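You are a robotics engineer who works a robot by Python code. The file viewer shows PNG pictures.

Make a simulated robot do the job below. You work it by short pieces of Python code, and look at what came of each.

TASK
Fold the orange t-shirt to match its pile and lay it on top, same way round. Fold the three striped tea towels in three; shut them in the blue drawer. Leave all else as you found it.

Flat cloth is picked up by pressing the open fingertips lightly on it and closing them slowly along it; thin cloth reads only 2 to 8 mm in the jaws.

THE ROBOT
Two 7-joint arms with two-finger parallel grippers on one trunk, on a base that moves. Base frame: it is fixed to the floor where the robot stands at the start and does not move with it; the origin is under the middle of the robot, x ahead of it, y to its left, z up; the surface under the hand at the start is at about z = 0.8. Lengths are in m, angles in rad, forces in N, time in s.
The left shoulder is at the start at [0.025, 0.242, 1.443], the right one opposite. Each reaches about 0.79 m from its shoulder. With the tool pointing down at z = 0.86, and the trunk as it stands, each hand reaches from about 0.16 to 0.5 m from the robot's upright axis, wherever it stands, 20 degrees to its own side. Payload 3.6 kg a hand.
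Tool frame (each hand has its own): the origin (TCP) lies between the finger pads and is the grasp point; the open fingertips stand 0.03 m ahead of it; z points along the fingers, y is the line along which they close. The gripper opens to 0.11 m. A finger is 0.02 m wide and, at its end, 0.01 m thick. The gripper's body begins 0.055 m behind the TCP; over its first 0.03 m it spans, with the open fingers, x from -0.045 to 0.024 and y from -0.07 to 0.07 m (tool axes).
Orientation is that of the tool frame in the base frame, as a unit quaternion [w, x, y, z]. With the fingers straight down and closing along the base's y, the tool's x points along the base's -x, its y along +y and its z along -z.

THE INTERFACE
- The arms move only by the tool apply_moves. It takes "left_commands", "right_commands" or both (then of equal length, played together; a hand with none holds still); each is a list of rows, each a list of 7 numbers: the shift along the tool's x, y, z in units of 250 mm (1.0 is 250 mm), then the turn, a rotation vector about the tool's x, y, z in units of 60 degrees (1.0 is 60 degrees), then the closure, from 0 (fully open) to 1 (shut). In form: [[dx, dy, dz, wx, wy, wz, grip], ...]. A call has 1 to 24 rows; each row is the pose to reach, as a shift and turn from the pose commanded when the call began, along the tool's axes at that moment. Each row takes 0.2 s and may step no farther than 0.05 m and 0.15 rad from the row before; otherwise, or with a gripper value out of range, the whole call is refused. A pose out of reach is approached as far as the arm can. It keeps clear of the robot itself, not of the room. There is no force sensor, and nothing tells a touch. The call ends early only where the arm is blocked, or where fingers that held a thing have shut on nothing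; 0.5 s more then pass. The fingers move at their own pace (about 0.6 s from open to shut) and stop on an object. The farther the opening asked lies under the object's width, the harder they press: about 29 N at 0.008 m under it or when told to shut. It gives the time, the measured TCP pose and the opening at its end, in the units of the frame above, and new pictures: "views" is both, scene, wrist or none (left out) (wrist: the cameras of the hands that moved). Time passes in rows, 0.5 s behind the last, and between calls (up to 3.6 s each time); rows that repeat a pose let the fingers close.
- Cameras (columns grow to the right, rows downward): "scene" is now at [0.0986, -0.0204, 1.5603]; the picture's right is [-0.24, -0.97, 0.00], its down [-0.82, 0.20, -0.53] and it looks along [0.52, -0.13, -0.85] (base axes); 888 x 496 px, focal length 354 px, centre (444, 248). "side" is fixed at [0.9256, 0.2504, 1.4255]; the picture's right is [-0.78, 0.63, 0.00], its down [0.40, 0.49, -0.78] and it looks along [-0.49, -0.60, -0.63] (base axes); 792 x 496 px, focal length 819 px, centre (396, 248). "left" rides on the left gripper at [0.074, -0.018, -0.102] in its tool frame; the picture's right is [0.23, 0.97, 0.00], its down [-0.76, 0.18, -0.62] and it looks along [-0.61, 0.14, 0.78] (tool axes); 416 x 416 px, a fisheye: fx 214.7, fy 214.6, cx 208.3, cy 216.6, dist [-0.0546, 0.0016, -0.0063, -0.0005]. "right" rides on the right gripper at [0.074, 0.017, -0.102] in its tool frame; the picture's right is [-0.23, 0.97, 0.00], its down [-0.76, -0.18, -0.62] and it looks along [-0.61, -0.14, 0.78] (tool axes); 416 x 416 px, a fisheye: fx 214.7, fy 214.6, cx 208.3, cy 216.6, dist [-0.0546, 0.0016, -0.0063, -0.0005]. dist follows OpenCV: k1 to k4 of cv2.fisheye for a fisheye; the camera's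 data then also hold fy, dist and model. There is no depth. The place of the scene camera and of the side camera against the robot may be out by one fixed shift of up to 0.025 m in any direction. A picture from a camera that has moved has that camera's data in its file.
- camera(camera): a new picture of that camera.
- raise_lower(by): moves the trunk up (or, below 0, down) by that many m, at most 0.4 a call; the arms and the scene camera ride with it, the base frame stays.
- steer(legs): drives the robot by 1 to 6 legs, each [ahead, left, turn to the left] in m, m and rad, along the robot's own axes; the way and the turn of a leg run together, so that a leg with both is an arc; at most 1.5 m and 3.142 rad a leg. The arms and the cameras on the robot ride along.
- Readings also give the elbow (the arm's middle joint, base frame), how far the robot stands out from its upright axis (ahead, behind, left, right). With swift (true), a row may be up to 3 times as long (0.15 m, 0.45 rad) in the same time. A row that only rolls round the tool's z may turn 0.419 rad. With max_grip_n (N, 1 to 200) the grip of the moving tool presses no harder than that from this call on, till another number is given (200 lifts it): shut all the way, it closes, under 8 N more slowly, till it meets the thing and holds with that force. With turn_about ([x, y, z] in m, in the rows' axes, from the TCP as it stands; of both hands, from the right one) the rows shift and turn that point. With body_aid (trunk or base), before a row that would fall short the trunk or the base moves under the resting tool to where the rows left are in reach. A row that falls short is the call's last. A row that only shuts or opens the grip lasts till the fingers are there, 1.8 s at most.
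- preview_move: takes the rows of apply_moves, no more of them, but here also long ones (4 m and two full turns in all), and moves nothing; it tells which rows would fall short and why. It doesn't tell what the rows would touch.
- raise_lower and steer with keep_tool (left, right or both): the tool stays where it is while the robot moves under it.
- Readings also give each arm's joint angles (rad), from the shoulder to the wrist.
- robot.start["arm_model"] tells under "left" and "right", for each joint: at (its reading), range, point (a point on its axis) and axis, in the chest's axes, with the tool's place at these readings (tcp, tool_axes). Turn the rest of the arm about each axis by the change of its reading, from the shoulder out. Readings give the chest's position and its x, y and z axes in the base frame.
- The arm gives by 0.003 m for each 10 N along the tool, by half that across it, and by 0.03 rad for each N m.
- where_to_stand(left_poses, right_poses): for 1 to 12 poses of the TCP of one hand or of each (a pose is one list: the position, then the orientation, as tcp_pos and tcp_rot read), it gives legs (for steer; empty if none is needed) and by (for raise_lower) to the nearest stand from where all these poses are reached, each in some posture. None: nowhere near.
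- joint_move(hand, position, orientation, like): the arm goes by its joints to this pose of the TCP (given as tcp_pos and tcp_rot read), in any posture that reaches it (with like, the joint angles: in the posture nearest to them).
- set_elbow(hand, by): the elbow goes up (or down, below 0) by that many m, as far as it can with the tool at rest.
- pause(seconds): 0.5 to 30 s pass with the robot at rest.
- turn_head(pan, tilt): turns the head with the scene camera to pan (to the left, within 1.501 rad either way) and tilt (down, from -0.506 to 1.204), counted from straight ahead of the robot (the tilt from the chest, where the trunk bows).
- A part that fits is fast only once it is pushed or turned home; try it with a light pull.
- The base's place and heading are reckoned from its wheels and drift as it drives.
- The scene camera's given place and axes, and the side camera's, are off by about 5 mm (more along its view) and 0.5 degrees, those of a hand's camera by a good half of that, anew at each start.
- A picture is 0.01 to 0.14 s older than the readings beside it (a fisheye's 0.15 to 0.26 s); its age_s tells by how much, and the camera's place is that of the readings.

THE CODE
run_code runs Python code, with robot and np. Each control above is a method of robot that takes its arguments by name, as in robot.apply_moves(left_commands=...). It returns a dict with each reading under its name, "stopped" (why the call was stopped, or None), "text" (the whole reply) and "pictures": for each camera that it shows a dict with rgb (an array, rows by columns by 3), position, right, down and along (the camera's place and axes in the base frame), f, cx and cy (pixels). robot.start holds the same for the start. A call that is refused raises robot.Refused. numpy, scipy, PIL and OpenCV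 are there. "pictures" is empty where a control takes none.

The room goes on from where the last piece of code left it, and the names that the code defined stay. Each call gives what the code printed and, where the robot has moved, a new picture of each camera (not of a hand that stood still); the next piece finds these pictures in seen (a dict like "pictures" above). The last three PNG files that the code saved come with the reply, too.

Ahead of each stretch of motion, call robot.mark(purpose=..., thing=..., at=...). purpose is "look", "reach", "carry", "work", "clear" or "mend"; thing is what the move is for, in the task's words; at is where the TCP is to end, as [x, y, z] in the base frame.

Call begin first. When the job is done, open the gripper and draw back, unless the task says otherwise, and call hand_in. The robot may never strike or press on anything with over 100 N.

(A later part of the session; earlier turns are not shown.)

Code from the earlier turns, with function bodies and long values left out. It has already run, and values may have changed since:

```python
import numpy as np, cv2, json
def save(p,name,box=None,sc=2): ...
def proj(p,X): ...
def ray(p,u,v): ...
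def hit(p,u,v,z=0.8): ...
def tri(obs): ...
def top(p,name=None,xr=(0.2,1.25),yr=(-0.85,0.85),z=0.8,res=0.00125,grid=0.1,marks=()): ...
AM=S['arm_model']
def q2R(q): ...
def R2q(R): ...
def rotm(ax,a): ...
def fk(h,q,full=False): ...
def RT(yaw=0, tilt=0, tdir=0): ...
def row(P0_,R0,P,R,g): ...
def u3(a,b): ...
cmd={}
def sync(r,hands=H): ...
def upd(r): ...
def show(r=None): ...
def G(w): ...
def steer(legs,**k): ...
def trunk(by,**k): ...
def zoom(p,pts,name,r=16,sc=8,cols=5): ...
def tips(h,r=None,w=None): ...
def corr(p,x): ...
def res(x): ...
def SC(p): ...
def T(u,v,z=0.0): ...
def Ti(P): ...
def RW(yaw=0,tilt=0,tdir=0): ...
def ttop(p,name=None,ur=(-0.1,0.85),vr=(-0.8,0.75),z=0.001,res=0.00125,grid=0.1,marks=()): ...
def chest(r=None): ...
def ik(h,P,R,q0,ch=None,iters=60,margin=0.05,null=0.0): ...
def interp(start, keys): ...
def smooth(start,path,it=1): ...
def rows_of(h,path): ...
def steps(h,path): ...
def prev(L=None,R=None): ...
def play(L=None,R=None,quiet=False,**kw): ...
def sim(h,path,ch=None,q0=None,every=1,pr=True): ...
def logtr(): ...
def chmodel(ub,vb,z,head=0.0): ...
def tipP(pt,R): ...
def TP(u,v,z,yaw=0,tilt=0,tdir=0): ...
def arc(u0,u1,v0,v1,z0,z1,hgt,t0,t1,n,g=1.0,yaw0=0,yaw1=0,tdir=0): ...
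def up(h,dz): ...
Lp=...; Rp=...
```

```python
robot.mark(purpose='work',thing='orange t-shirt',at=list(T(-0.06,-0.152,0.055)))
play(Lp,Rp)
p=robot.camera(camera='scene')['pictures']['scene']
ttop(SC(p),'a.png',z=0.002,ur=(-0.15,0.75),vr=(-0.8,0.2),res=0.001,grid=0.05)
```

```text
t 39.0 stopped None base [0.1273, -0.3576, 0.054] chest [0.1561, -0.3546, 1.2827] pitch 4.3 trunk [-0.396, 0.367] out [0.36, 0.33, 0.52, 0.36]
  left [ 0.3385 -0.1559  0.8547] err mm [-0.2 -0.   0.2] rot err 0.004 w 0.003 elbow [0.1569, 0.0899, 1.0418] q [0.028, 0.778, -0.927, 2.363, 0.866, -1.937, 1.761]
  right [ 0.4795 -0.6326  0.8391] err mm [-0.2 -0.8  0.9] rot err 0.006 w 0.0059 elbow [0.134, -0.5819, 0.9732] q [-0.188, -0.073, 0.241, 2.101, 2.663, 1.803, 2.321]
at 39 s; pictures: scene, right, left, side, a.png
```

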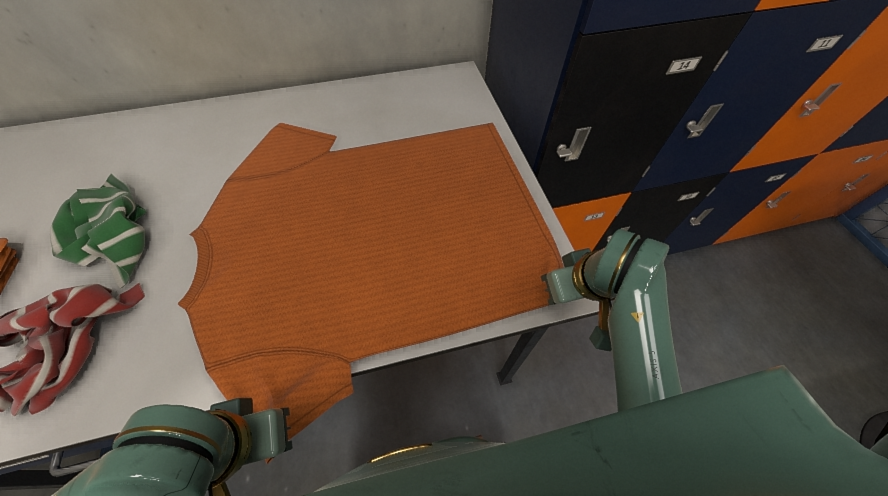

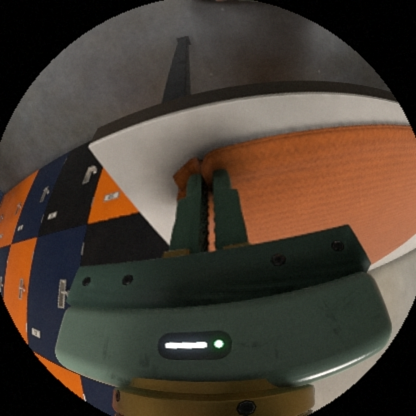

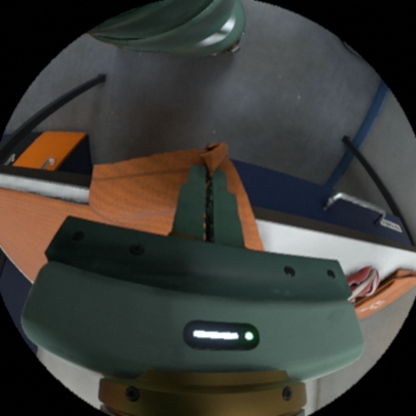

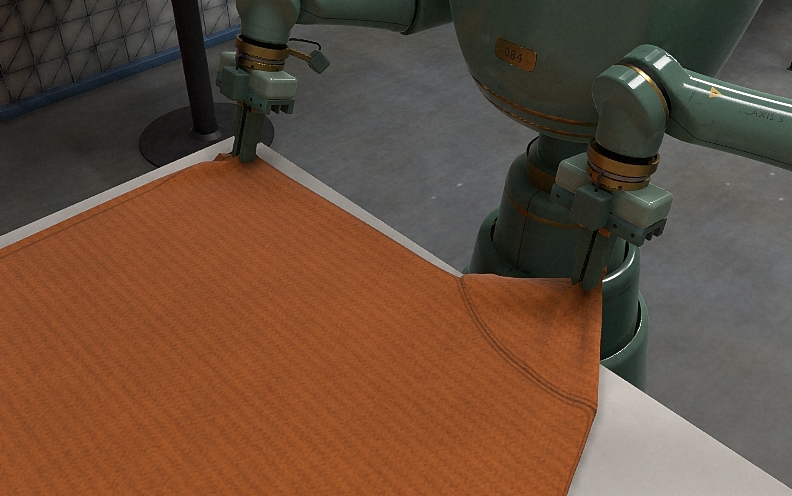

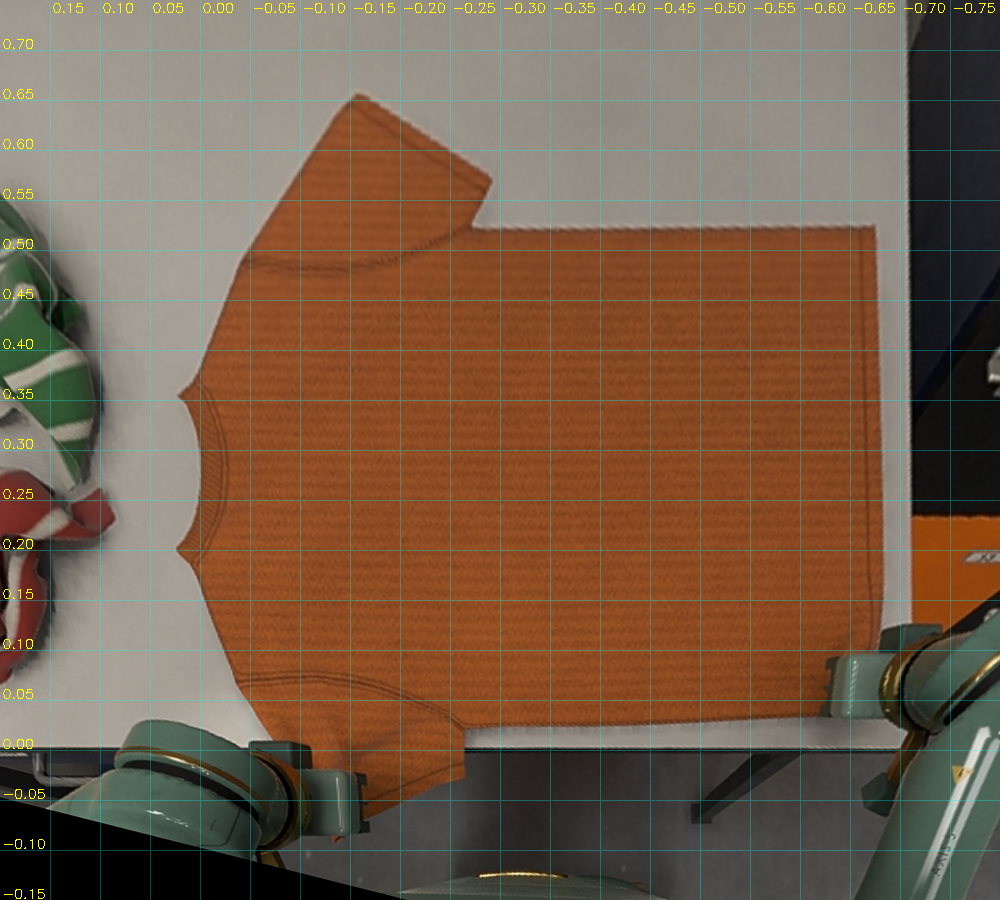

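```python
for yaw in(90,-90):
    Rp=interp(cmd['right'],[(None,None,G(0.04),2),(*TP(0.05,-0.645,0.04,yaw*0.2,15),G(0.04),3),(*TP(0.05,-0.655,0.03,yaw,0),G(0.026),10)])
    print(yaw); sim('right',Rp,every=5); prev(None,Rp)
    q=sim('right',Rp,pr=False)[-1][0]
    sim('right',[(*TP(u,-0.655,z,yaw,t),1) for u,z,t in((-0.04,0.03,0),(0.03,0.08,0),(0.12,0.02,-10))],q0=q)
```

```text
90
right 0 [-0.17 -0.14  0.28  2.1   2.63  1.8   2.25] err 0.0 0.0 elbow [-0.29 -0.54  0.17]
right 5 [-0.1  -0.05  0.26  2.14  2.47  2.16  1.69] err 0.0 0.0 elbow [-0.27 -0.57  0.17]
right 10 [-0.02  0.06  0.21  2.05  2.39  2.38  1.01] err 0.0 0.0 elbow [-0.24 -0.61  0.17]
right 14 [0.03 0.2  0.09 1.97 2.37 2.5  0.57] err 0.0 0.0 elbow [-0.23 -0.65  0.18]
right 15 steps [0.011 0.128]
every row is in reach
right 0 [-0.27  0.13  0.19  2.23  2.38  2.46  0.53] err 0.0 0.0 elbow [-0.32 -0.63  0.18]
right 1 [ 0.01  0.44 -0.01  2.15  2.45  2.73  0.66] err 0.0 0.0 elbow [-0.23 -0.71  0.2 ]
right 2 [ 0.37  0.28 -0.09  1.52  2.41  2.57  0.6 ] err 0.0 0.0 elbow [-0.13 -0.66  0.2 ]
-90
right 0 [-0.17 -0.14  0.28  2.1   2.63  1.8   2.25] err 0.0 0.0 elbow [-0.29 -0.54  0.17]
right 5 [-0.06 -0.19  0.35  2.15  2.34  2.14  2.43] err 0.0 0.0 elbow [-0.26 -0.53  0.17]
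right 10 [ 0.09 -0.31  0.44  2.06  2.04  2.28  2.82] err 0.0 0.0 elbow [-0.21 -0.5   0.18]
right 14 [ 0.26 -0.35  0.63  1.97  1.8   2.34  2.95] err 0.034 0.14 elbow [-0.16 -0.49  0.19]
right 15 steps [0.011 0.128]
right hand would fall short: row 12, 13, 14, 15 (row 12: the arm would meet the robot's body; short by 0.002 m and 0.14 rad; another posture of the arm reaches the last pose; with body_aid the robot looks for a place from which the rows are in reach)
right 0 [-0.04 -0.35  0.58  2.23  1.92  2.41  2.95] err 0.028 0.11 elbow [-0.25 -0.49  0.18]
right 1 [ 0.21 -0.35  0.53  2.15  1.45  2.81  2.72] err 0.006 0.02 elbow [-0.18 -0.49  0.19]
right 2 [ 0.59 -0.35  0.75  1.52  1.6   2.28  2.95] err 0.01 0.23 elbow [-0.08 -0.49  0.23]
at 39 s; pictures: scene, side
```

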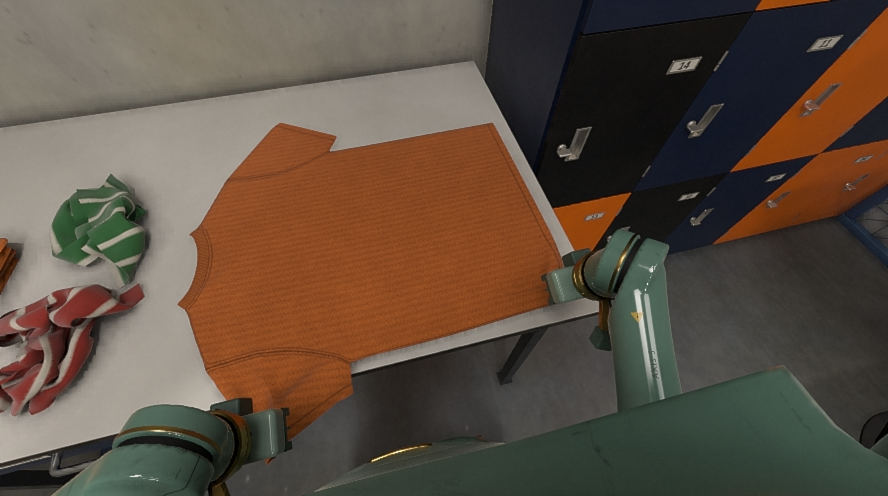

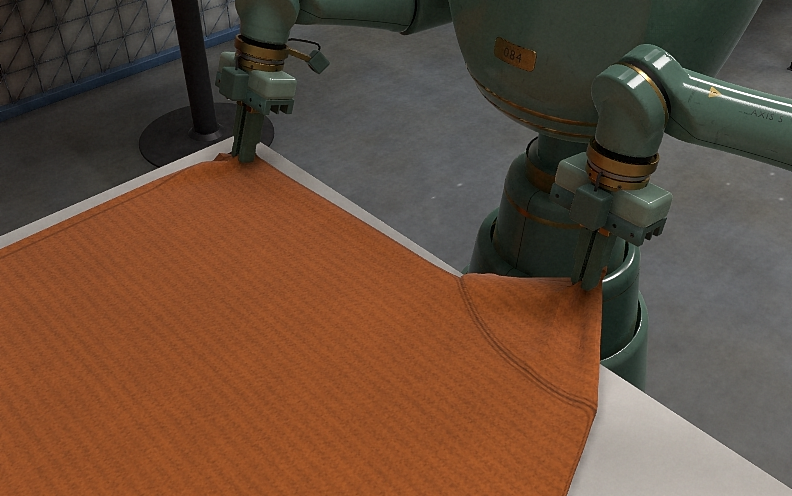

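```python
robot.mark(purpose='mend',thing='orange t-shirt',at=list(T(0.05,-0.655,0.03)))
Rp=interp(cmd['right'],[(None,None,G(0.04),1),(*TP(0.05,-0.645,0.04,18,15),G(0.04),3),(*TP(0.05,-0.655,0.03,90,0),G(0.028),9)])
play(None,Rp,views='wrist')
p=robot.camera(camera='right')['pictures']['right']
ttop(p,'a.png',z=0.002,ur=(-0.05,0.2),vr=(-0.8,-0.5),res=0.0004,grid=0.025)
```

```text
t 42.7 stopped None base [0.1273, -0.3576, 0.054] chest [0.1559, -0.3549, 1.2823] pitch 4.3 trunk [-0.396, 0.367] out [0.4, 0.33, 0.52, 0.42]
  left [ 0.3384 -0.1563  0.8552] err mm [-0.3 -0.4  0.7] rot err 0.005 w 0.003 elbow [0.1569, 0.0899, 1.0418] q [0.028, 0.778, -0.927, 2.365, 0.867, -1.943, 1.765]
  right [ 0.4854 -0.6513  0.8605] err mm [-0.8 -0.9  0.5] rot err 0.005 w 0.0277 elbow [0.208, -0.7051, 0.988] q [0.021, 0.367, -0.03, 1.974, 2.602, 2.414, 0.812]
at 43 s; pictures: scene, right, side, a.png
```

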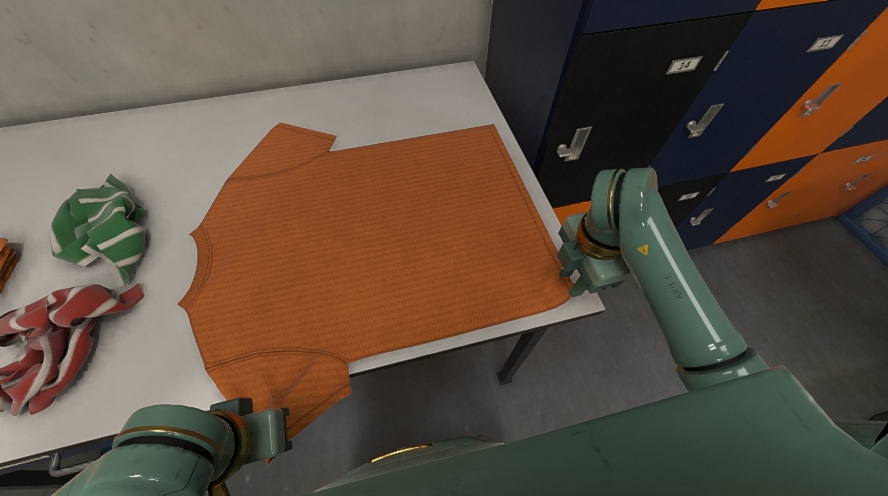

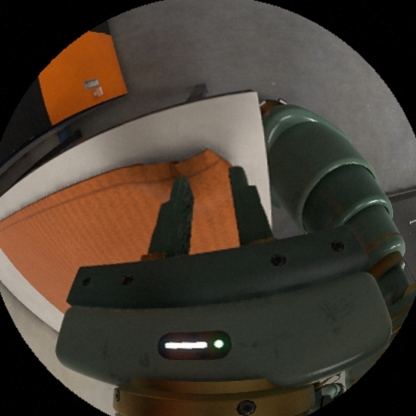

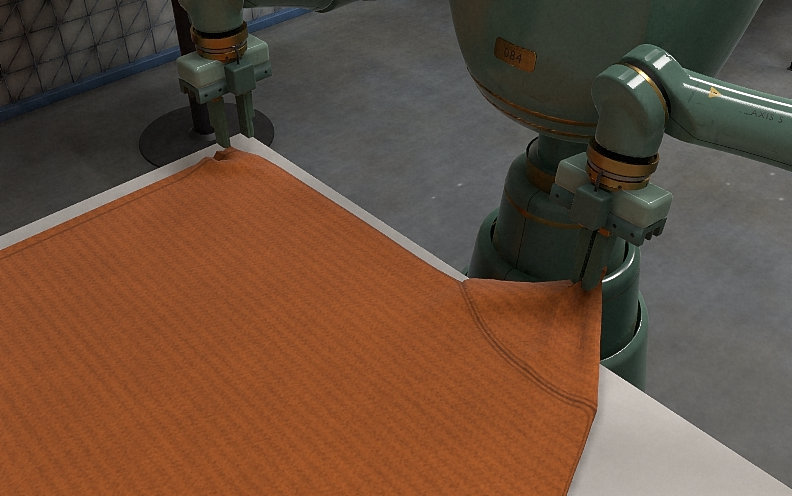

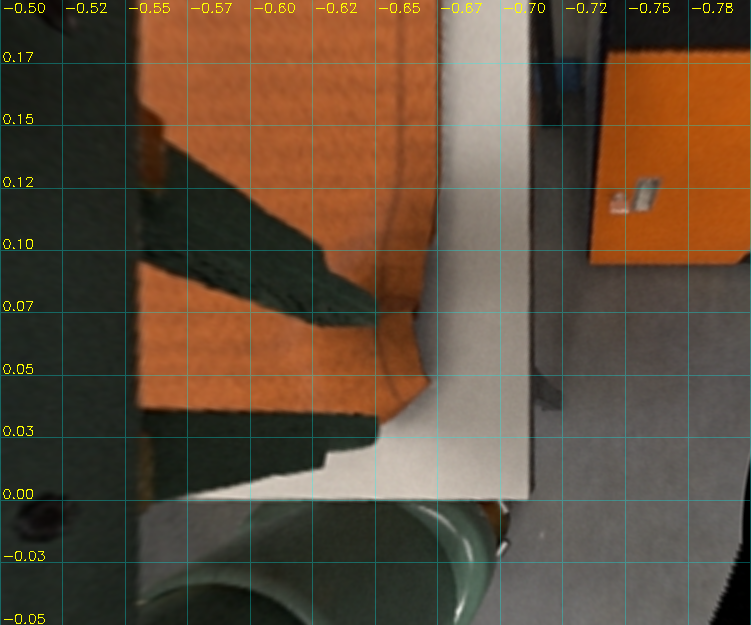

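```python
Rp=interp(cmd['right'],[(*TP(0.051,-0.648,0.01,90),None,2),(*TP(0.051,-0.648,0.0,90),None,2),(None,None,None,1),(*TP(0.060,-0.648,0.0,90),1.0,5),(None,None,1.0,1)])
play(None,Rp)
```

```text
t 44.9 stopped None base [0.1273, -0.3576, 0.054] chest [0.1555, -0.3544, 1.2824] pitch 4.3 trunk [-0.396, 0.367] out [0.41, 0.33, 0.52, 0.41]
  left [ 0.3381 -0.156   0.8551] err mm [-0.6 -0.1  0.6] rot err 0.004 w 0.003 elbow [0.1569, 0.0899, 1.0418] q [0.028, 0.778, -0.927, 2.365, 0.867, -1.943, 1.765]
  right [ 0.4953 -0.6438  0.8335] err mm [-0.4 -1.   3.5] rot err 0.006 w 0.0 elbow [0.2101, -0.666, 0.9772] q [0.035, 0.234, 0.021, 1.874, 2.532, 2.309, 0.764]
at 45 s; pictures: scene, right, side
```

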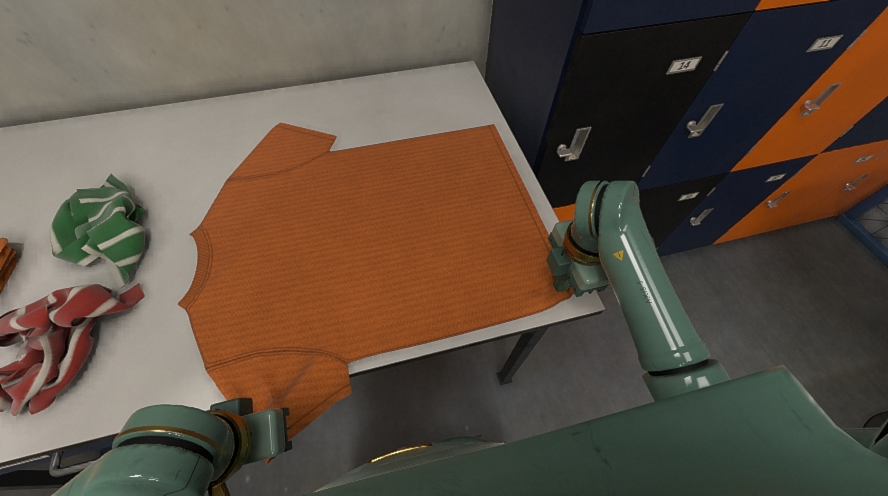

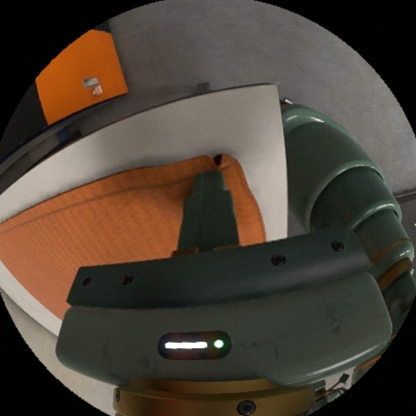

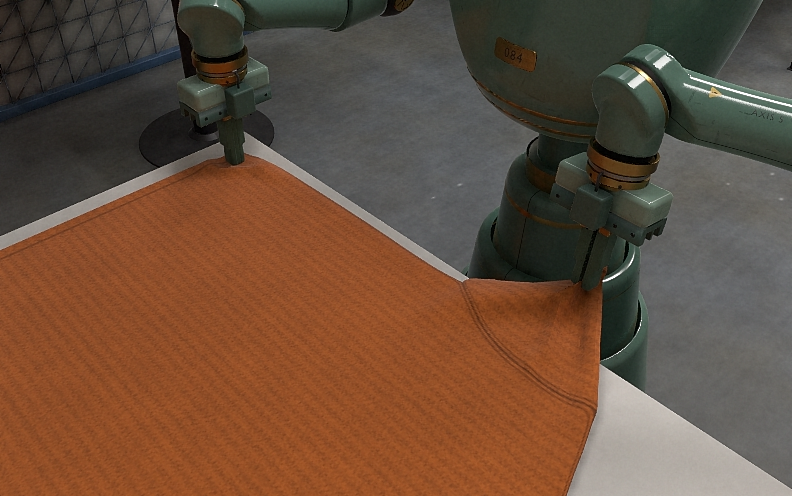

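```python
ttop(seen['right'],'a.png',z=0.002,ur=(-0.05,0.2),vr=(-0.8,-0.5),res=0.0004,grid=0.025)
save(seen['right'],'b.png',(130,100,300,260),6); save(seen['side'],'c.png',(170,110,310,210),7)
```

```text
at 45 s; pictures: a.png, b.png, c.png
```

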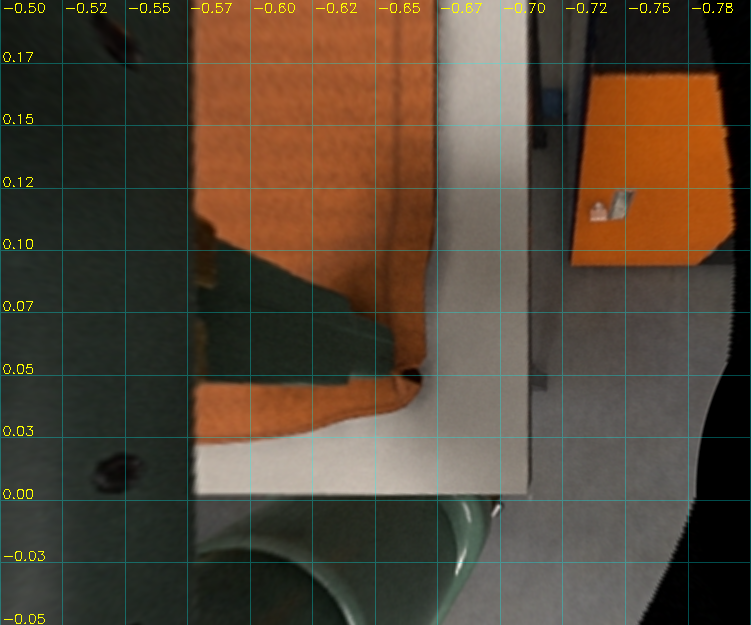

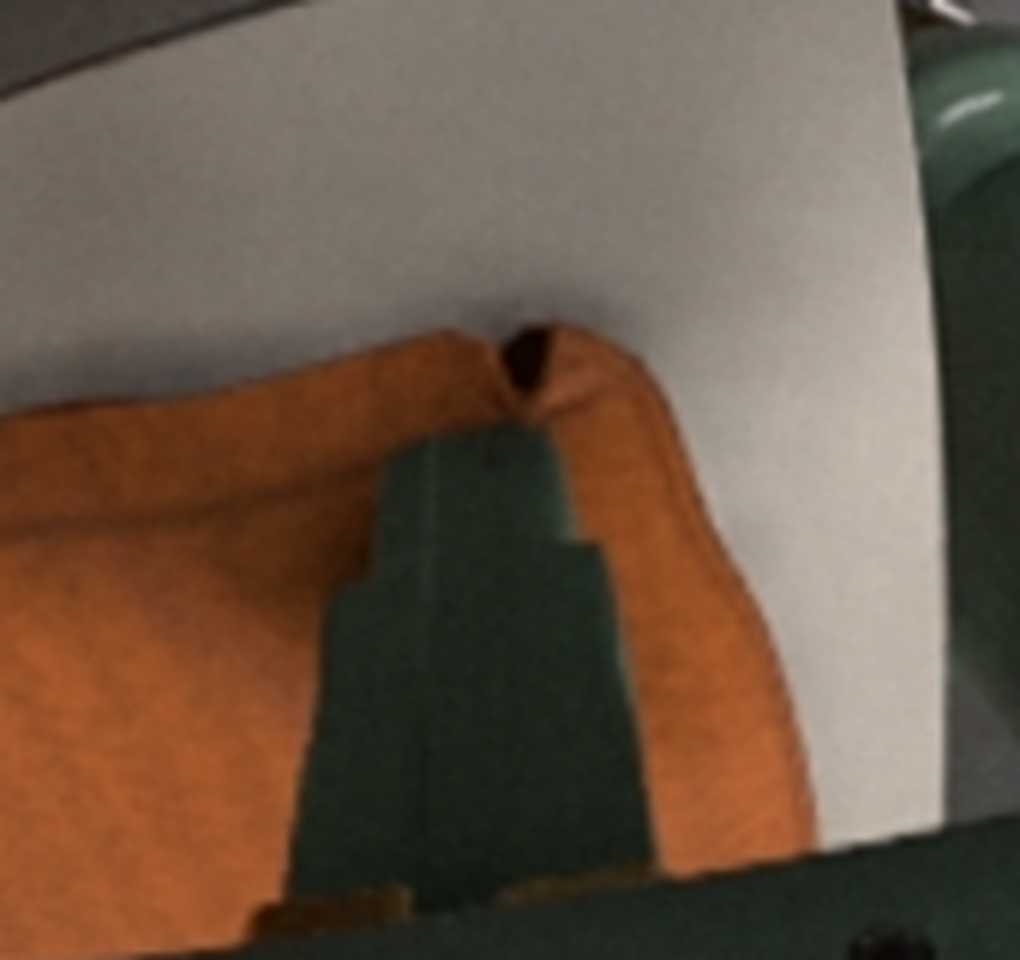

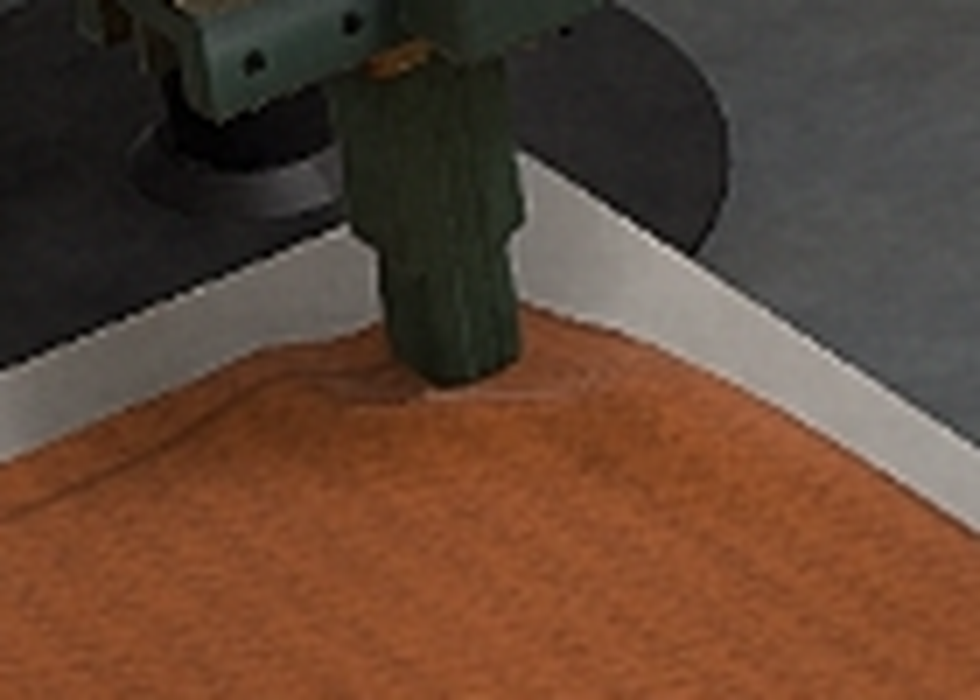

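```python
play(None,interp(cmd['right'],[(*TP(0.060,-0.648,0.022,90),1.0,3)]))
p=robot.camera(camera='right')['pictures']['right']; save(p,'b.png',(130,100,300,260),6)
p=robot.camera(camera='side')['pictures']['side']; save(p,'c.png',(170,90,310,190),7)
```

```text
t 45.9 stopped None base [0.1273, -0.3576, 0.054] chest [0.1562, -0.3548, 1.2823] pitch 4.3 trunk [-0.396, 0.367] out [0.41, 0.33, 0.52, 0.41]
  left [ 0.3386 -0.1562  0.8552] err mm [-0.1 -0.3  0.7] rot err 0.004 w 0.003 elbow [0.1569, 0.0899, 1.0418] q [0.028, 0.778, -0.927, 2.365, 0.867, -1.943, 1.765]
  right [ 0.4954 -0.6437  0.8526] err mm [-0.3 -0.9  0.6] rot err 0.006 w 0.0 elbow [0.2141, -0.68, 0.981] q [0.045, 0.281, -0.003, 1.93, 2.517, 2.407, 0.75]
at 46 s; pictures: scene, right, side, b.png, c.png
```

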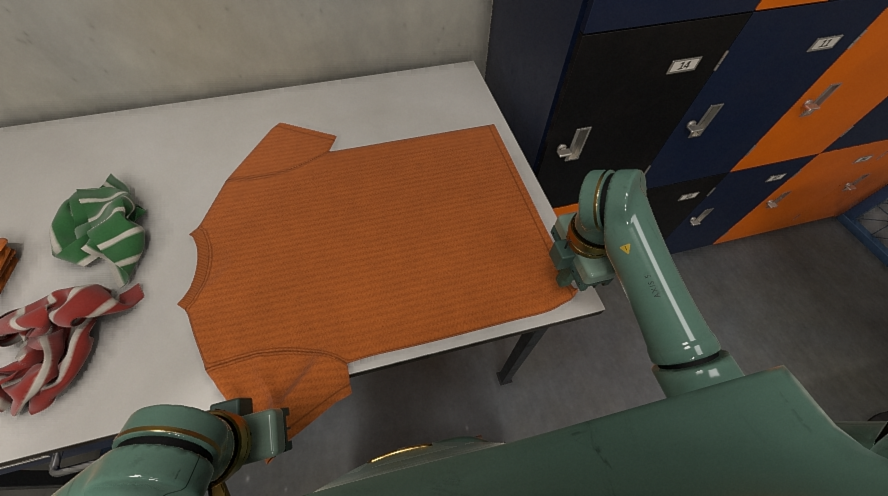

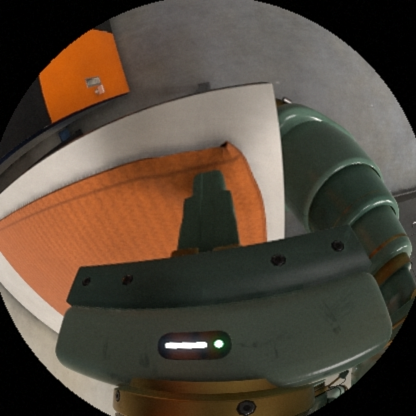

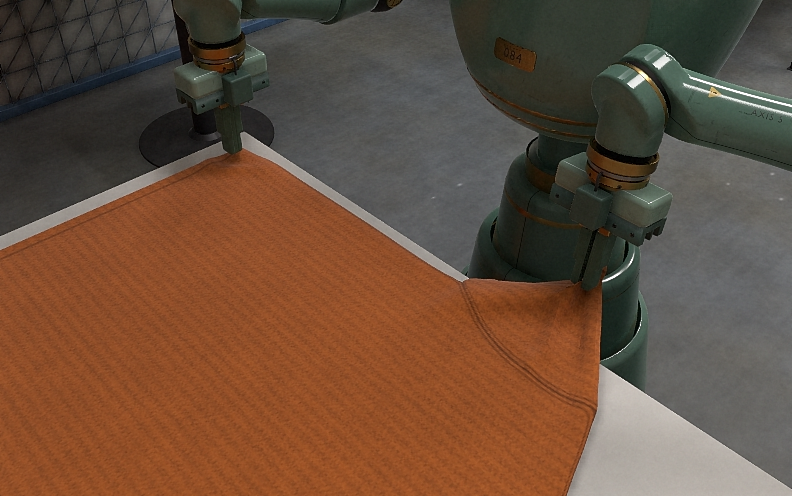

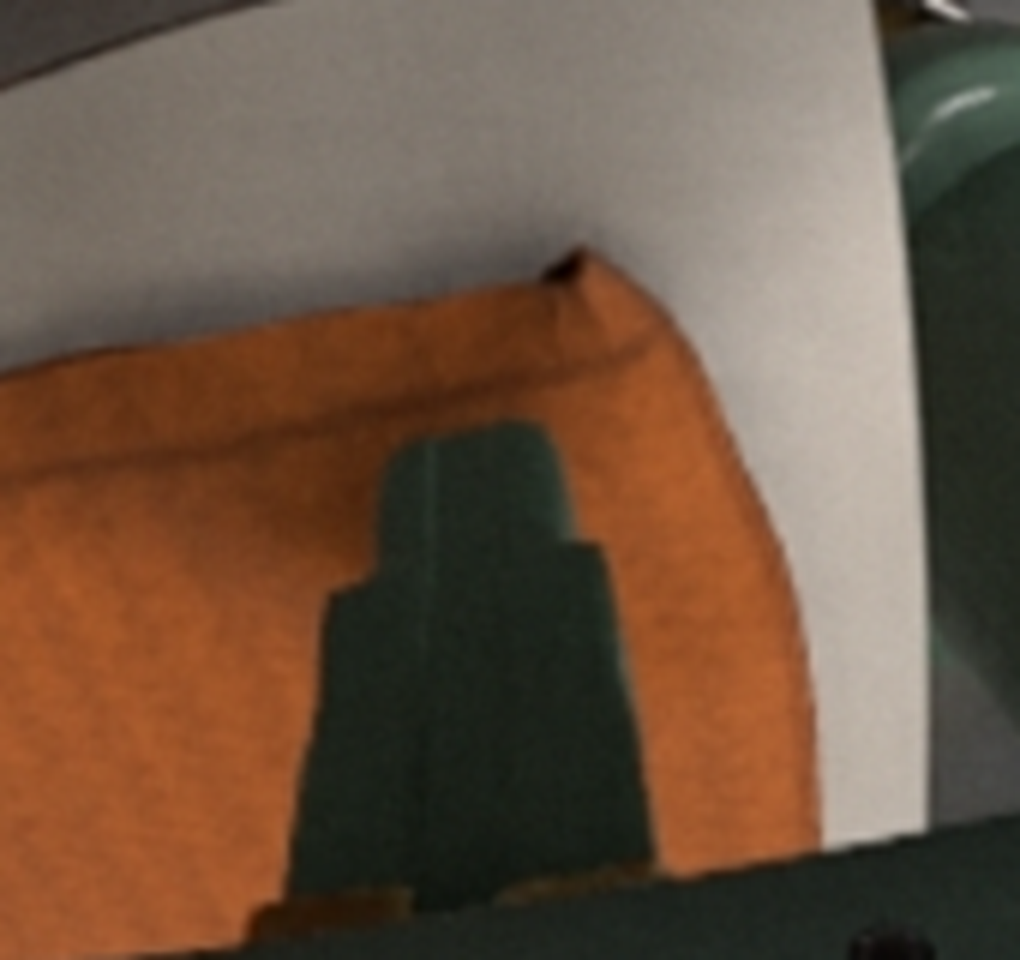

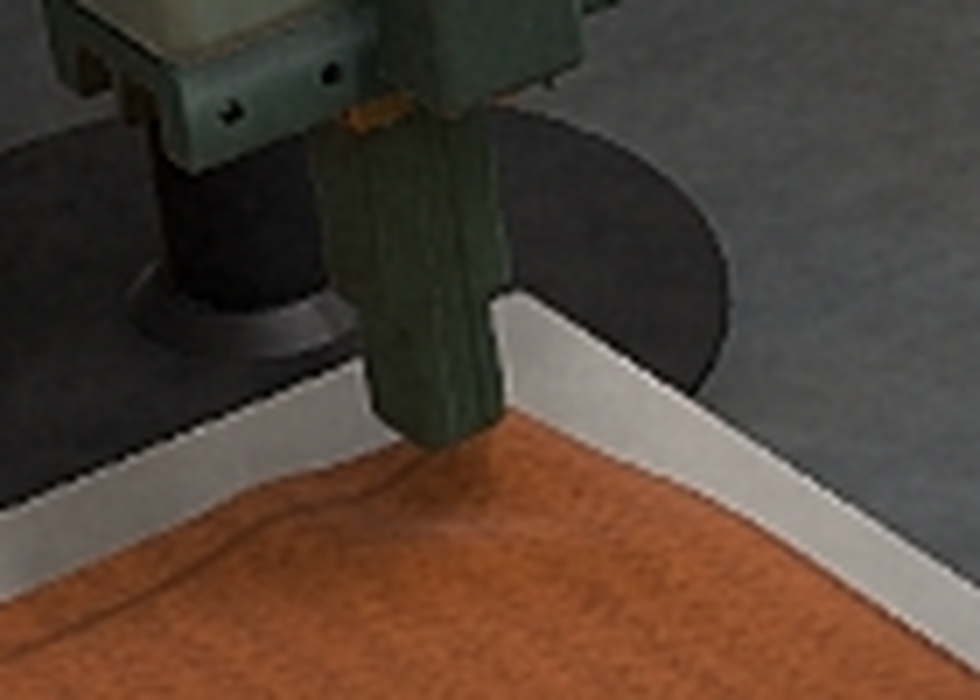

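```python
Rp=interp(cmd['right'],[(*TP(0.045,-0.64,0.035,45,25),G(0.046),7),(*TP(0.040,-0.632,0.022,0,52),G(0.046),7)])
o=sim('right',Rp,every=4); prev(None,Rp)
Rq=[(*TP(0.040,-0.632,0.009,0,52),1),(*TP(-0.05,-0.63,0.02,0,52),1)]+arc(-0.05,0.13,-0.63,-0.63,0.02,0.02,0.07,52,-30,12)
sim('right',Rq,q0=o[-1][0],every=2)
Lq=[(*TP(-0.10,-0.152,0.03,0,5),1),(*TP(-0.15,-0.152,0.04,0,0),1)]+arc(-0.15,0.2,-0.152,-0.155,0.04,0.03,0.13,0,-22,12)
sim('left',Lq,every=2)
```

```text
right 0 [0.01 0.16 0.11 1.97 2.45 2.36 0.75] err 0.0 0.0 elbow [-0.24 -0.63  0.17]
right 4 [-0.1  -0.22  0.39  2.15  2.51  2.    1.02] err 0.0 0.0 elbow [-0.27 -0.52  0.17]
right 8 [-0.24 -0.35  0.49  2.22  2.81  1.57  1.46] err 0.019 0.09 elbow [-0.31 -0.49  0.19]
right 12 [-0.59  0.31  0.    2.16  2.81  0.76  2.95] err 0.024 0.32 elbow [-0.4  -0.67  0.23]
right 13 [-0.61  0.21  0.04  2.13  2.81  0.64  2.95] err 0.024 0.39 elbow [-0.41 -0.64  0.23]
right 14 steps [0.004 0.13 ]
right hand would fall short: row 9, 10, 11, 12, 13, 14 (row 9: the arm would meet the robot's body; short by 0.004 m and 0.122 rad; another posture of the arm reaches the last pose; with body_aid the robot looks for a place from which the rows are in reach)
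right 0 [-0.6   0.2   0.03  2.08  2.81  0.6   2.95] err 0.023 0.41 elbow [-0.41 -0.64  0.22]
right 2 [-0.89  0.21  0.08  2.33  2.81  0.69  2.95] err 0.024 0.37 elbow [-0.48 -0.65  0.28]
right 4 [-0.65  0.12  0.16  2.46  2.81  1.44  2.72] err 0.023 0.12 elbow [-0.43 -0.62  0.23]
right 6 [-0.23 -0.    0.2   2.41  2.45  2.26  2.18] err 0.0 0.0 elbow [-0.31 -0.59  0.17]
right 8 [ 0.09  0.35 -0.06  2.13  2.37  2.71  2.24] err 0.0 0.0 elbow [-0.21 -0.69  0.19]
right 10 [ 0.4   0.48 -0.32  1.74  2.58  2.75  2.34] err 0.0 0.0 elbow [-0.13 -0.72  0.22]
right 12 [ 0.62  0.4  -0.46  1.27  2.62  2.75  2.25] err 0.0 0.0 elbow [-0.07 -0.69  0.24]
right 13 [ 0.71  0.31 -0.46  0.99  2.59  2.72  2.17] err 0.0 0.0 elbow [-0.04 -0.67  0.26]
left 0 [-0.02  0.8  -0.94  2.42  0.94 -2.01  1.83] err 0.0 0.0 elbow [-0.24  0.11  0.25]
left 2 [ 0.03  0.85 -1.    2.46  1.24 -2.27  2.11] err 0.043 0.14 elbow [-0.23  0.12  0.26]
left 4 [ 0.66  0.93 -1.25  2.46  1.73 -2.22  2.33] err 0.044 0.15 elbow [-0.11  0.14  0.31]
left 6 [ 1.02  0.89 -1.3   2.38  2.02 -2.11  2.16] err 0.0 0.0 elbow [-0.06  0.13  0.36]
left 8 [ 1.14  0.78 -1.31  1.98  2.14 -2.11  1.9 ] err 0.0 0.0 elbow [-0.02  0.1   0.37]
left 10 [ 1.16  0.59 -1.31  1.51  2.12 -2.11  1.62] err 0.0 0.0 elbow [0.01 0.05 0.36]
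left 12 [ 1.12  0.37 -1.28  1.01  2.01 -2.06  1.3 ] err 0.0 0.0 elbow [ 0.03 -0.01  0.34]
left 13 [ 1.1   0.25 -1.26  0.75  1.93 -2.    1.13] err 0.0 0.0 elbow [ 0.03 -0.05  0.33]
at 46 s; pictures: scene, side
```

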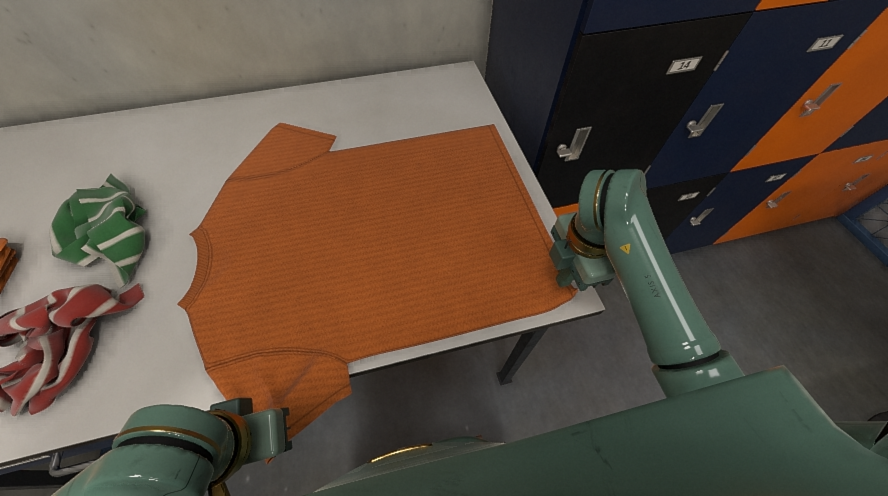

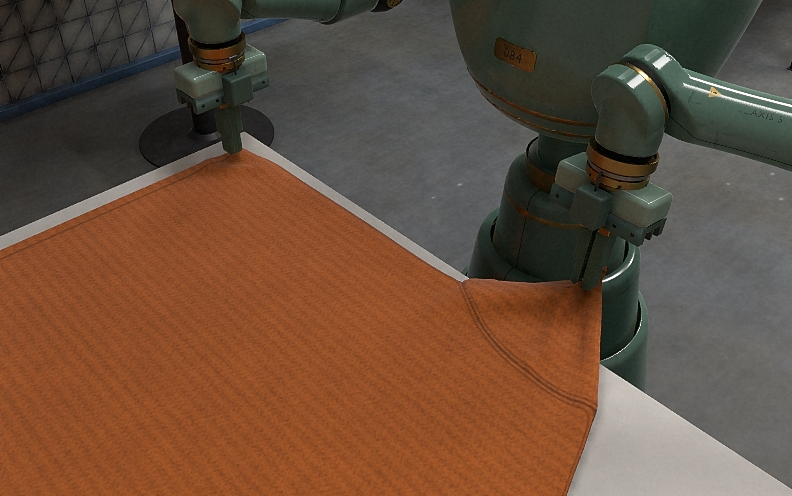

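```python
rng=np.random.default_rng(0)
def sols(h,P,R,ch=None,n=40):
    lim=np.array(AM[h]['range']); out=[]
    for i in range(n):
        q0=np.array([0.4,0.4,0,1.6,0,0,0])+rng.uniform(-1,1,7)*np.array([.6,.5,1,.5,2.6,2.4,2.6])
        q0=np.clip(q0,lim[:,0]+.1,lim[:,1]-.1)
        q,e,er,pts=ik(h,P,R,q0,ch,iters=60,null=0.15)
        if e<0.002 and er<0.01: out.append((q,pts))
    return out
for h,pose in(('right',TP(0.040,-0.632,0.022,0,52)),('right',TP(0.13,-0.63,0.02,0,-30))):
    print(h)
    ss=sols(h,*pose)
    for q,pts in sorted(ss,key=lambda s:(np.sign(s[0][5]),s[0][1]))[::2]: print(q.round(2),Ti(pts[3]).round(2))
```

```text
right
[-0.54 -0.21  0.32  2.12  0.73 -0.78 -0.45] [-0.4  -0.52  0.21]
[-0.54 -0.2   0.31  2.12  0.72 -0.77 -0.44] [-0.4  -0.53  0.21]
[-0.54 -0.19  0.31  2.12  0.71 -0.77 -0.43] [-0.4  -0.53  0.21]
[-0.58 -0.04  0.2   2.12  0.56 -0.68 -0.2 ] [-0.41 -0.57  0.22]
[-0.58 -0.04  0.2   2.12  0.55 -0.68 -0.19] [-0.41 -0.57  0.22]
[-0.61  0.22  0.04  2.12  0.23 -0.61  0.31] [-0.41 -0.65  0.23]
[-0.61  0.37 -0.07  2.12  0.02 -0.61  0.64] [-0.41 -0.69  0.24]
[-0.59  0.54 -0.18  2.12 -0.16 -0.66  0.99] [-0.39 -0.74  0.25]
[-0.56  0.64 -0.26  2.12 -0.25 -0.71  1.18] [-0.37 -0.76  0.26]
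[-0.42  0.88 -0.52  2.12 -0.37 -0.87  1.61] [-0.32 -0.81  0.28]
[-0.51 -0.27  0.37  2.12 -2.79  0.83  2.17] [-0.39 -0.5   0.21]
[-0.51 -0.27  0.37  2.12 -2.79  0.83  2.17] [-0.39 -0.5   0.21]
[-0.51 -0.27  0.37  2.12 -2.79  0.83  2.17] [-0.39 -0.5   0.21]
[-0.51 -0.27  0.37  2.12 -2.79  0.83  2.17] [-0.39 -0.5   0.21]
[-0.53  0.71 -0.33  2.12  2.45  0.75 -2.21] [-0.36 -0.78  0.27]
[-0.43  0.86 -0.51  2.12  2.33  0.86 -2.01] [-0.33 -0.81  0.28]
[-0.05  1.09 -1.03  2.12  2.17  1.1  -1.72] [-0.25 -0.85  0.31]
right
[ 0.89 -0.33  1.02  0.99 -0.27 -2.31  0.3 ] [-0.01 -0.51  0.28]
[ 0.86 -0.31  0.94  0.99 -0.16 -2.37  0.36] [-0.01 -0.51  0.28]
[ 1.44 -0.29  2.28  0.99 -1.75 -1.51 -0.06] [ 0.05 -0.52  0.4 ]
[ 0.82 -0.27  0.82  0.99  0.03 -2.47  0.46] [-0.02 -0.52  0.27]
[ 0.8   0.43 -0.78  0.99  1.89 -2.46  1.27] [-0.03 -0.69  0.28]
[ 0.81  0.44 -0.79  0.99  1.89 -2.45  1.27] [-0.03 -0.7   0.28]
[ 0.85  0.47 -0.91  0.99  1.94 -2.36  1.24] [-0.03 -0.7   0.29]
[ 0.91  0.5  -1.05  0.99  1.99 -2.26  1.2 ] [-0.02 -0.71  0.3 ]
[ 1.32  0.52 -1.98  0.99  2.4  -1.7   0.92] [ 0.02 -0.72  0.38]
[ 1.23  0.55 -1.78  0.99  2.3  -1.81  0.98] [ 0.01 -0.72  0.36]
[ 0.82 -0.28  0.83  0.99  1.25  2.46  1.69] [-0.02 -0.52  0.27]
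[ 0.79 -0.24  0.73  0.99  1.29  2.53  1.66] [-0.02 -0.53  0.26]
[ 0.79 -0.24  0.73  0.99  1.29  2.54  1.66] [-0.03 -0.53  0.26]
[ 0.78 -0.24  0.71  0.99  1.3   2.55  1.66] [-0.03 -0.53  0.26]
[ 1.01  0.54 -1.28  0.99 -2.51  2.11  2.83] [-0.01 -0.72  0.32]
[ 1.01  0.54 -1.29  0.99 -2.49  2.1   2.84] [-0.01 -0.72  0.32]
at 46 s; pictures: none, as the robot has not moved
```

```python
def jmove(h,P,R,like=None):
    k={} if like is None else {'like':[float(v) for v in like]}
    r=robot.joint_move(hand=h,position=[float(v) for v in P],orientation=R2q(R),**k); upd(r); sync(r,[h]); show(r)
    if r['stopped']: print(r['text'])
    return r
robot.mark(purpose='mend',thing='orange t-shirt',at=list(T(0.02,-0.632,0.03)))
play(None,interp(cmd['right'],[(*TP(0.05,-0.64,0.085,75,10,0),G(0.046),3)]),quiet=True)
P,R=TP(0.04,-0.632,0.085,0,50)
q,e,er,pts=ik('right',P,R,[-0.58,0.15,0.1,2.2,0.4,-0.8,0.2]); print(q,e,er)
r=jmove('right',P,R,q)
```

```text
[-0.61688548  0.14580203  0.12947387  2.35785451  0.43853965 -0.93430033
  0.25273852] 1.9879285106596956e-10 7.258874790555055e-10
t 51.0 stopped None base [0.1273, -0.3576, 0.054] chest [0.156, -0.3544, 1.2824] pitch 4.3 trunk [-0.396, 0.367] out [0.34, 0.33, 0.52, 0.35]
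  left [ 0.3384 -0.1561  0.8552] err mm [-0.3 -0.2  0.7] rot err 0.004 w 0.003 elbow [0.1569, 0.0899, 1.0418] q [0.028, 0.778, -0.927, 2.365, 0.867, -1.941, 1.763]
  right [ 0.452  -0.6293  0.9039] err mm [0. 0. 0.] rot err 0.0 w 0.0459 elbow [0.0179, -0.656, 1.0259] q [-0.618, 0.155, 0.12, 2.358, 0.424, -0.932, 0.271]
at 51 s; pictures: scene, right, side
```

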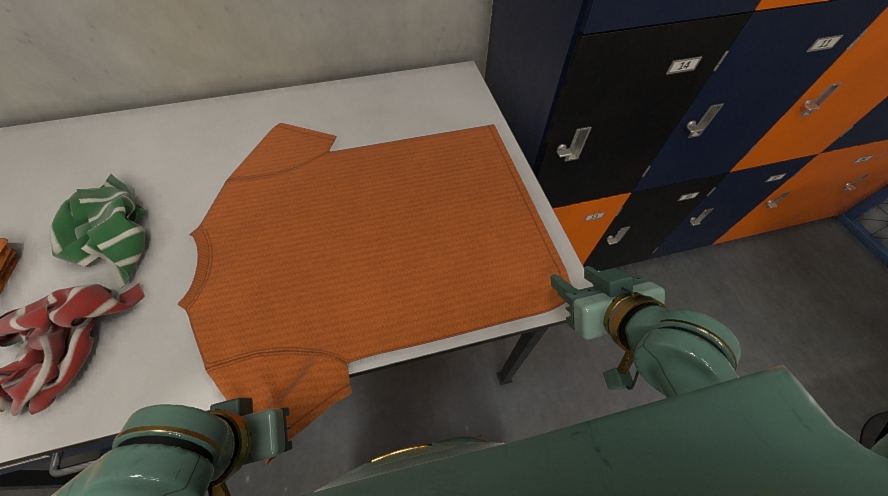

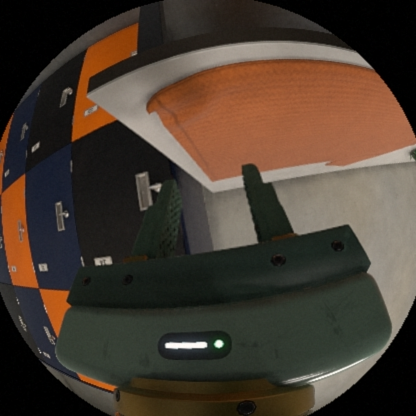

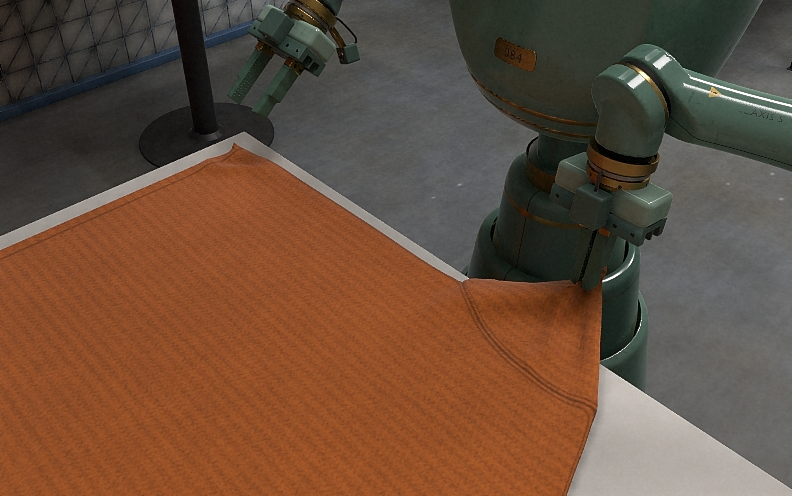

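```python
Rp=interp(cmd['right'],[(*TP(0.052,-0.628,0.025,0,50),None,3),(*TP(0.052,-0.628,0.0075,0,50),None,3),(None,None,None,1),(*TP(0.052,-0.618,0.0075,0,50),1.0,9),(None,None,1.0,1)])
if prev(None,Rp): play(None,Rp)
```

```text
right 17 steps [0.02  0.001]
every row is in reach
t 54.5 stopped None base [0.1273, -0.3576, 0.054] chest [0.1557, -0.3544, 1.2824] pitch 4.3 trunk [-0.396, 0.367] out [0.35, 0.33, 0.52, 0.33]
  left [ 0.3382 -0.1561  0.8552] err mm [-0.5 -0.2  0.7] rot err 0.004 w 0.003 elbow [0.1569, 0.0899, 1.0418] q [0.028, 0.778, -0.927, 2.365, 0.866, -1.941, 1.763]
  right [ 0.4634 -0.6152  0.8286] err mm [ 0.6 -0.4  1.8] rot err 0.013 w 0.0056 elbow [0.034, -0.6369, 1.012] q [-0.546, 0.103, 0.051, 2.07, 0.279, -0.656, 0.171]
at 55 s; pictures: scene, right, side
```

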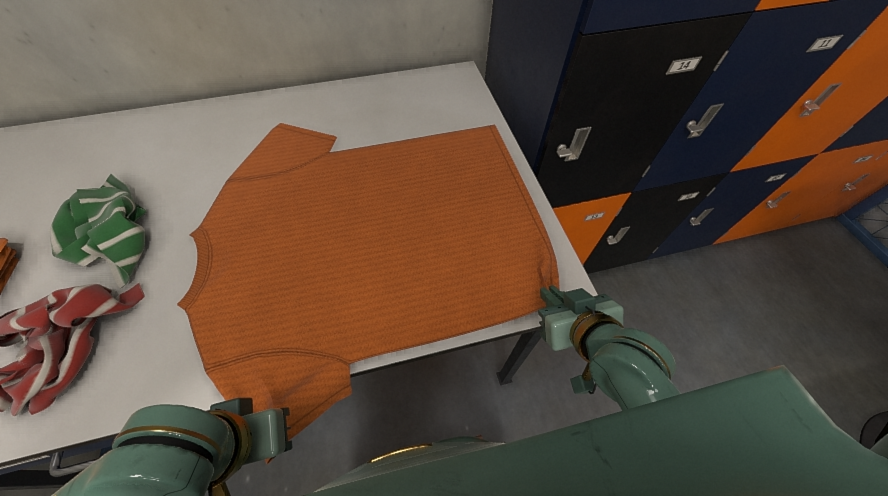

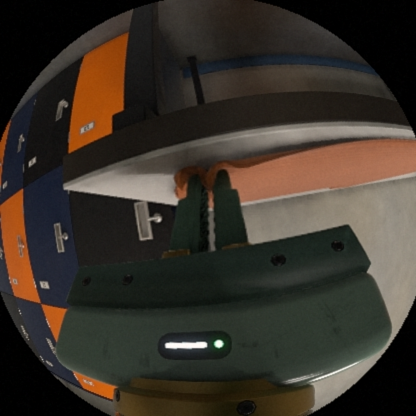

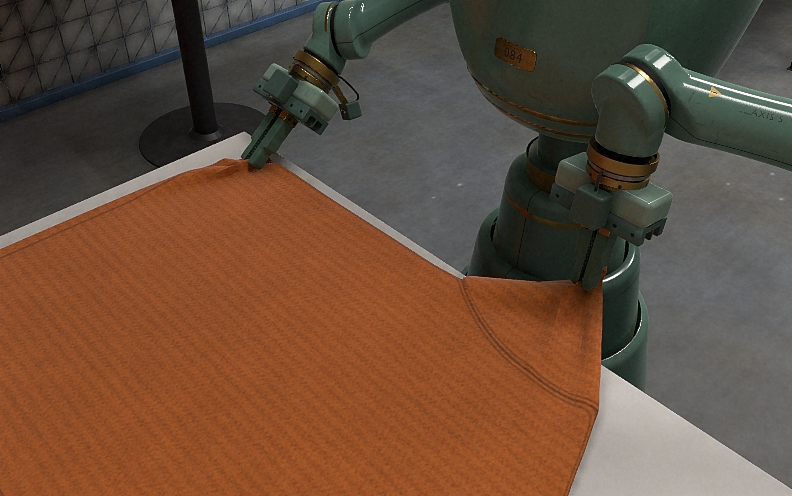

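```python
D=0.075
Ld=interp(cmd['left'],[(*TP(-0.06-D,-0.152,0.02,0,10),1,6)])
Rd=interp(cmd['right'],[(*TP(0.045,-0.62,0.013,0,50),1,1),(*TP(0.052-D,-0.62,0.015,0,50),1,5)])
c=0.137-D
Lf=interp(Ld[-1],[(*TP(c-0.09,-0.154,0.09,0,3),1,5),(*TP(c,-0.156,0.145,0,-3),1,5),(*TP(c+0.085,-0.158,0.09,0,-12),1,5),(*TP(c+0.125,-0.158,0.055,0,-20),1,3)])
Rf=interp(Rd[-1],[(*TP(c-0.045,-0.62,0.05,0,25),1,5),(*TP(c,-0.62,0.07,0,2),1,5),(*TP(c+0.045,-0.62,0.055,0,-18),1,5),(*TP(c+0.06,-0.62,0.04,0,-28),1,3)])
Lf=smooth(Ld[-1],Lf); Rf=smooth(Rd[-1],Rf)
sim('left',Ld+Lf,every=3); sim('right',Rd+Rf,every=3); prev(Ld+Lf,Rd+Rf)
```

```text
left 0 [ 0.    0.79 -0.94  2.38  0.83 -1.93  1.77] err 0.0 0.0 elbow [-0.24  0.11  0.24]
left 3 [-0.09  0.82 -0.99  2.43  0.7  -1.9   1.8 ] err 0.0 0.0 elbow [-0.26  0.11  0.25]
left 6 [-0.11  0.81 -0.96  2.46  0.78 -1.98  1.82] err 0.002 0.01 elbow [-0.26  0.11  0.25]
left 9 [ 0.2   0.77 -0.89  2.45  1.32 -2.26  1.98] err 0.0 0.0 elbow [-0.19  0.1   0.25]
left 12 [ 0.58  0.79 -0.99  2.33  1.69 -2.28  2.06] err 0.0 0.0 elbow [-0.11  0.11  0.28]
left 15 [ 0.87  0.77 -1.09  2.14  1.9  -2.21  1.99] err 0.0 0.0 elbow [-0.06  0.1   0.32]
left 18 [ 0.95  0.67 -1.15  1.81  1.91 -2.13  1.76] err 0.0 0.0 elbow [-0.03  0.07  0.32]
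left 21 [ 1.01  0.51 -1.19  1.4   1.93 -2.09  1.52] err 0.0 0.0 elbow [-0.    0.03  0.32]
left 23 [ 1.06  0.36 -1.2   1.03  1.95 -2.09  1.33] err 0.0 0.0 elbow [ 0.02 -0.01  0.32]
right 0 [-0.57  0.12  0.05  2.1   0.3  -0.68  0.18] err 0.0 0.0 elbow [-0.41 -0.62  0.22]
right 3 [-0.71  0.13  0.06  2.15  0.26 -0.58  0.17] err 0.0 0.0 elbow [-0.44 -0.62  0.24]
right 6 [-0.75  0.13  0.07  2.24  0.31 -0.73  0.22] err 0.0 0.0 elbow [-0.45 -0.62  0.25]
right 9 [-0.51  0.15  0.08  2.34  0.57 -1.46  0.46] err 0.0 0.0 elbow [-0.39 -0.63  0.21]
right 12 [-0.2   0.11  0.08  2.27  0.88 -2.14  0.74] err 0.0 0.0 elbow [-0.3  -0.62  0.17]
right 15 [ 0.11  0.46 -0.19  2.07  1.47 -2.51  1.38] err 0.0 0.0 elbow [-0.21 -0.71  0.2 ]
right 18 [ 0.47  0.67 -0.59  1.77  1.76 -2.37  1.49] err 0.0 0.0 elbow [-0.12 -0.76  0.26]
right 21 [ 0.76  0.64 -0.9   1.43  1.95 -2.31  1.42] err 0.0 0.0 elbow [-0.06 -0.75  0.29]
right 23 [ 0.89  0.57 -1.05  1.18  2.05 -2.3   1.33] err 0.0 0.0 elbow [-0.03 -0.73  0.3 ]
left 24 steps [0.026 0.047]
right 24 steps [0.014 0.087]
every row is in reach
at 55 s; pictures: scene, side
```

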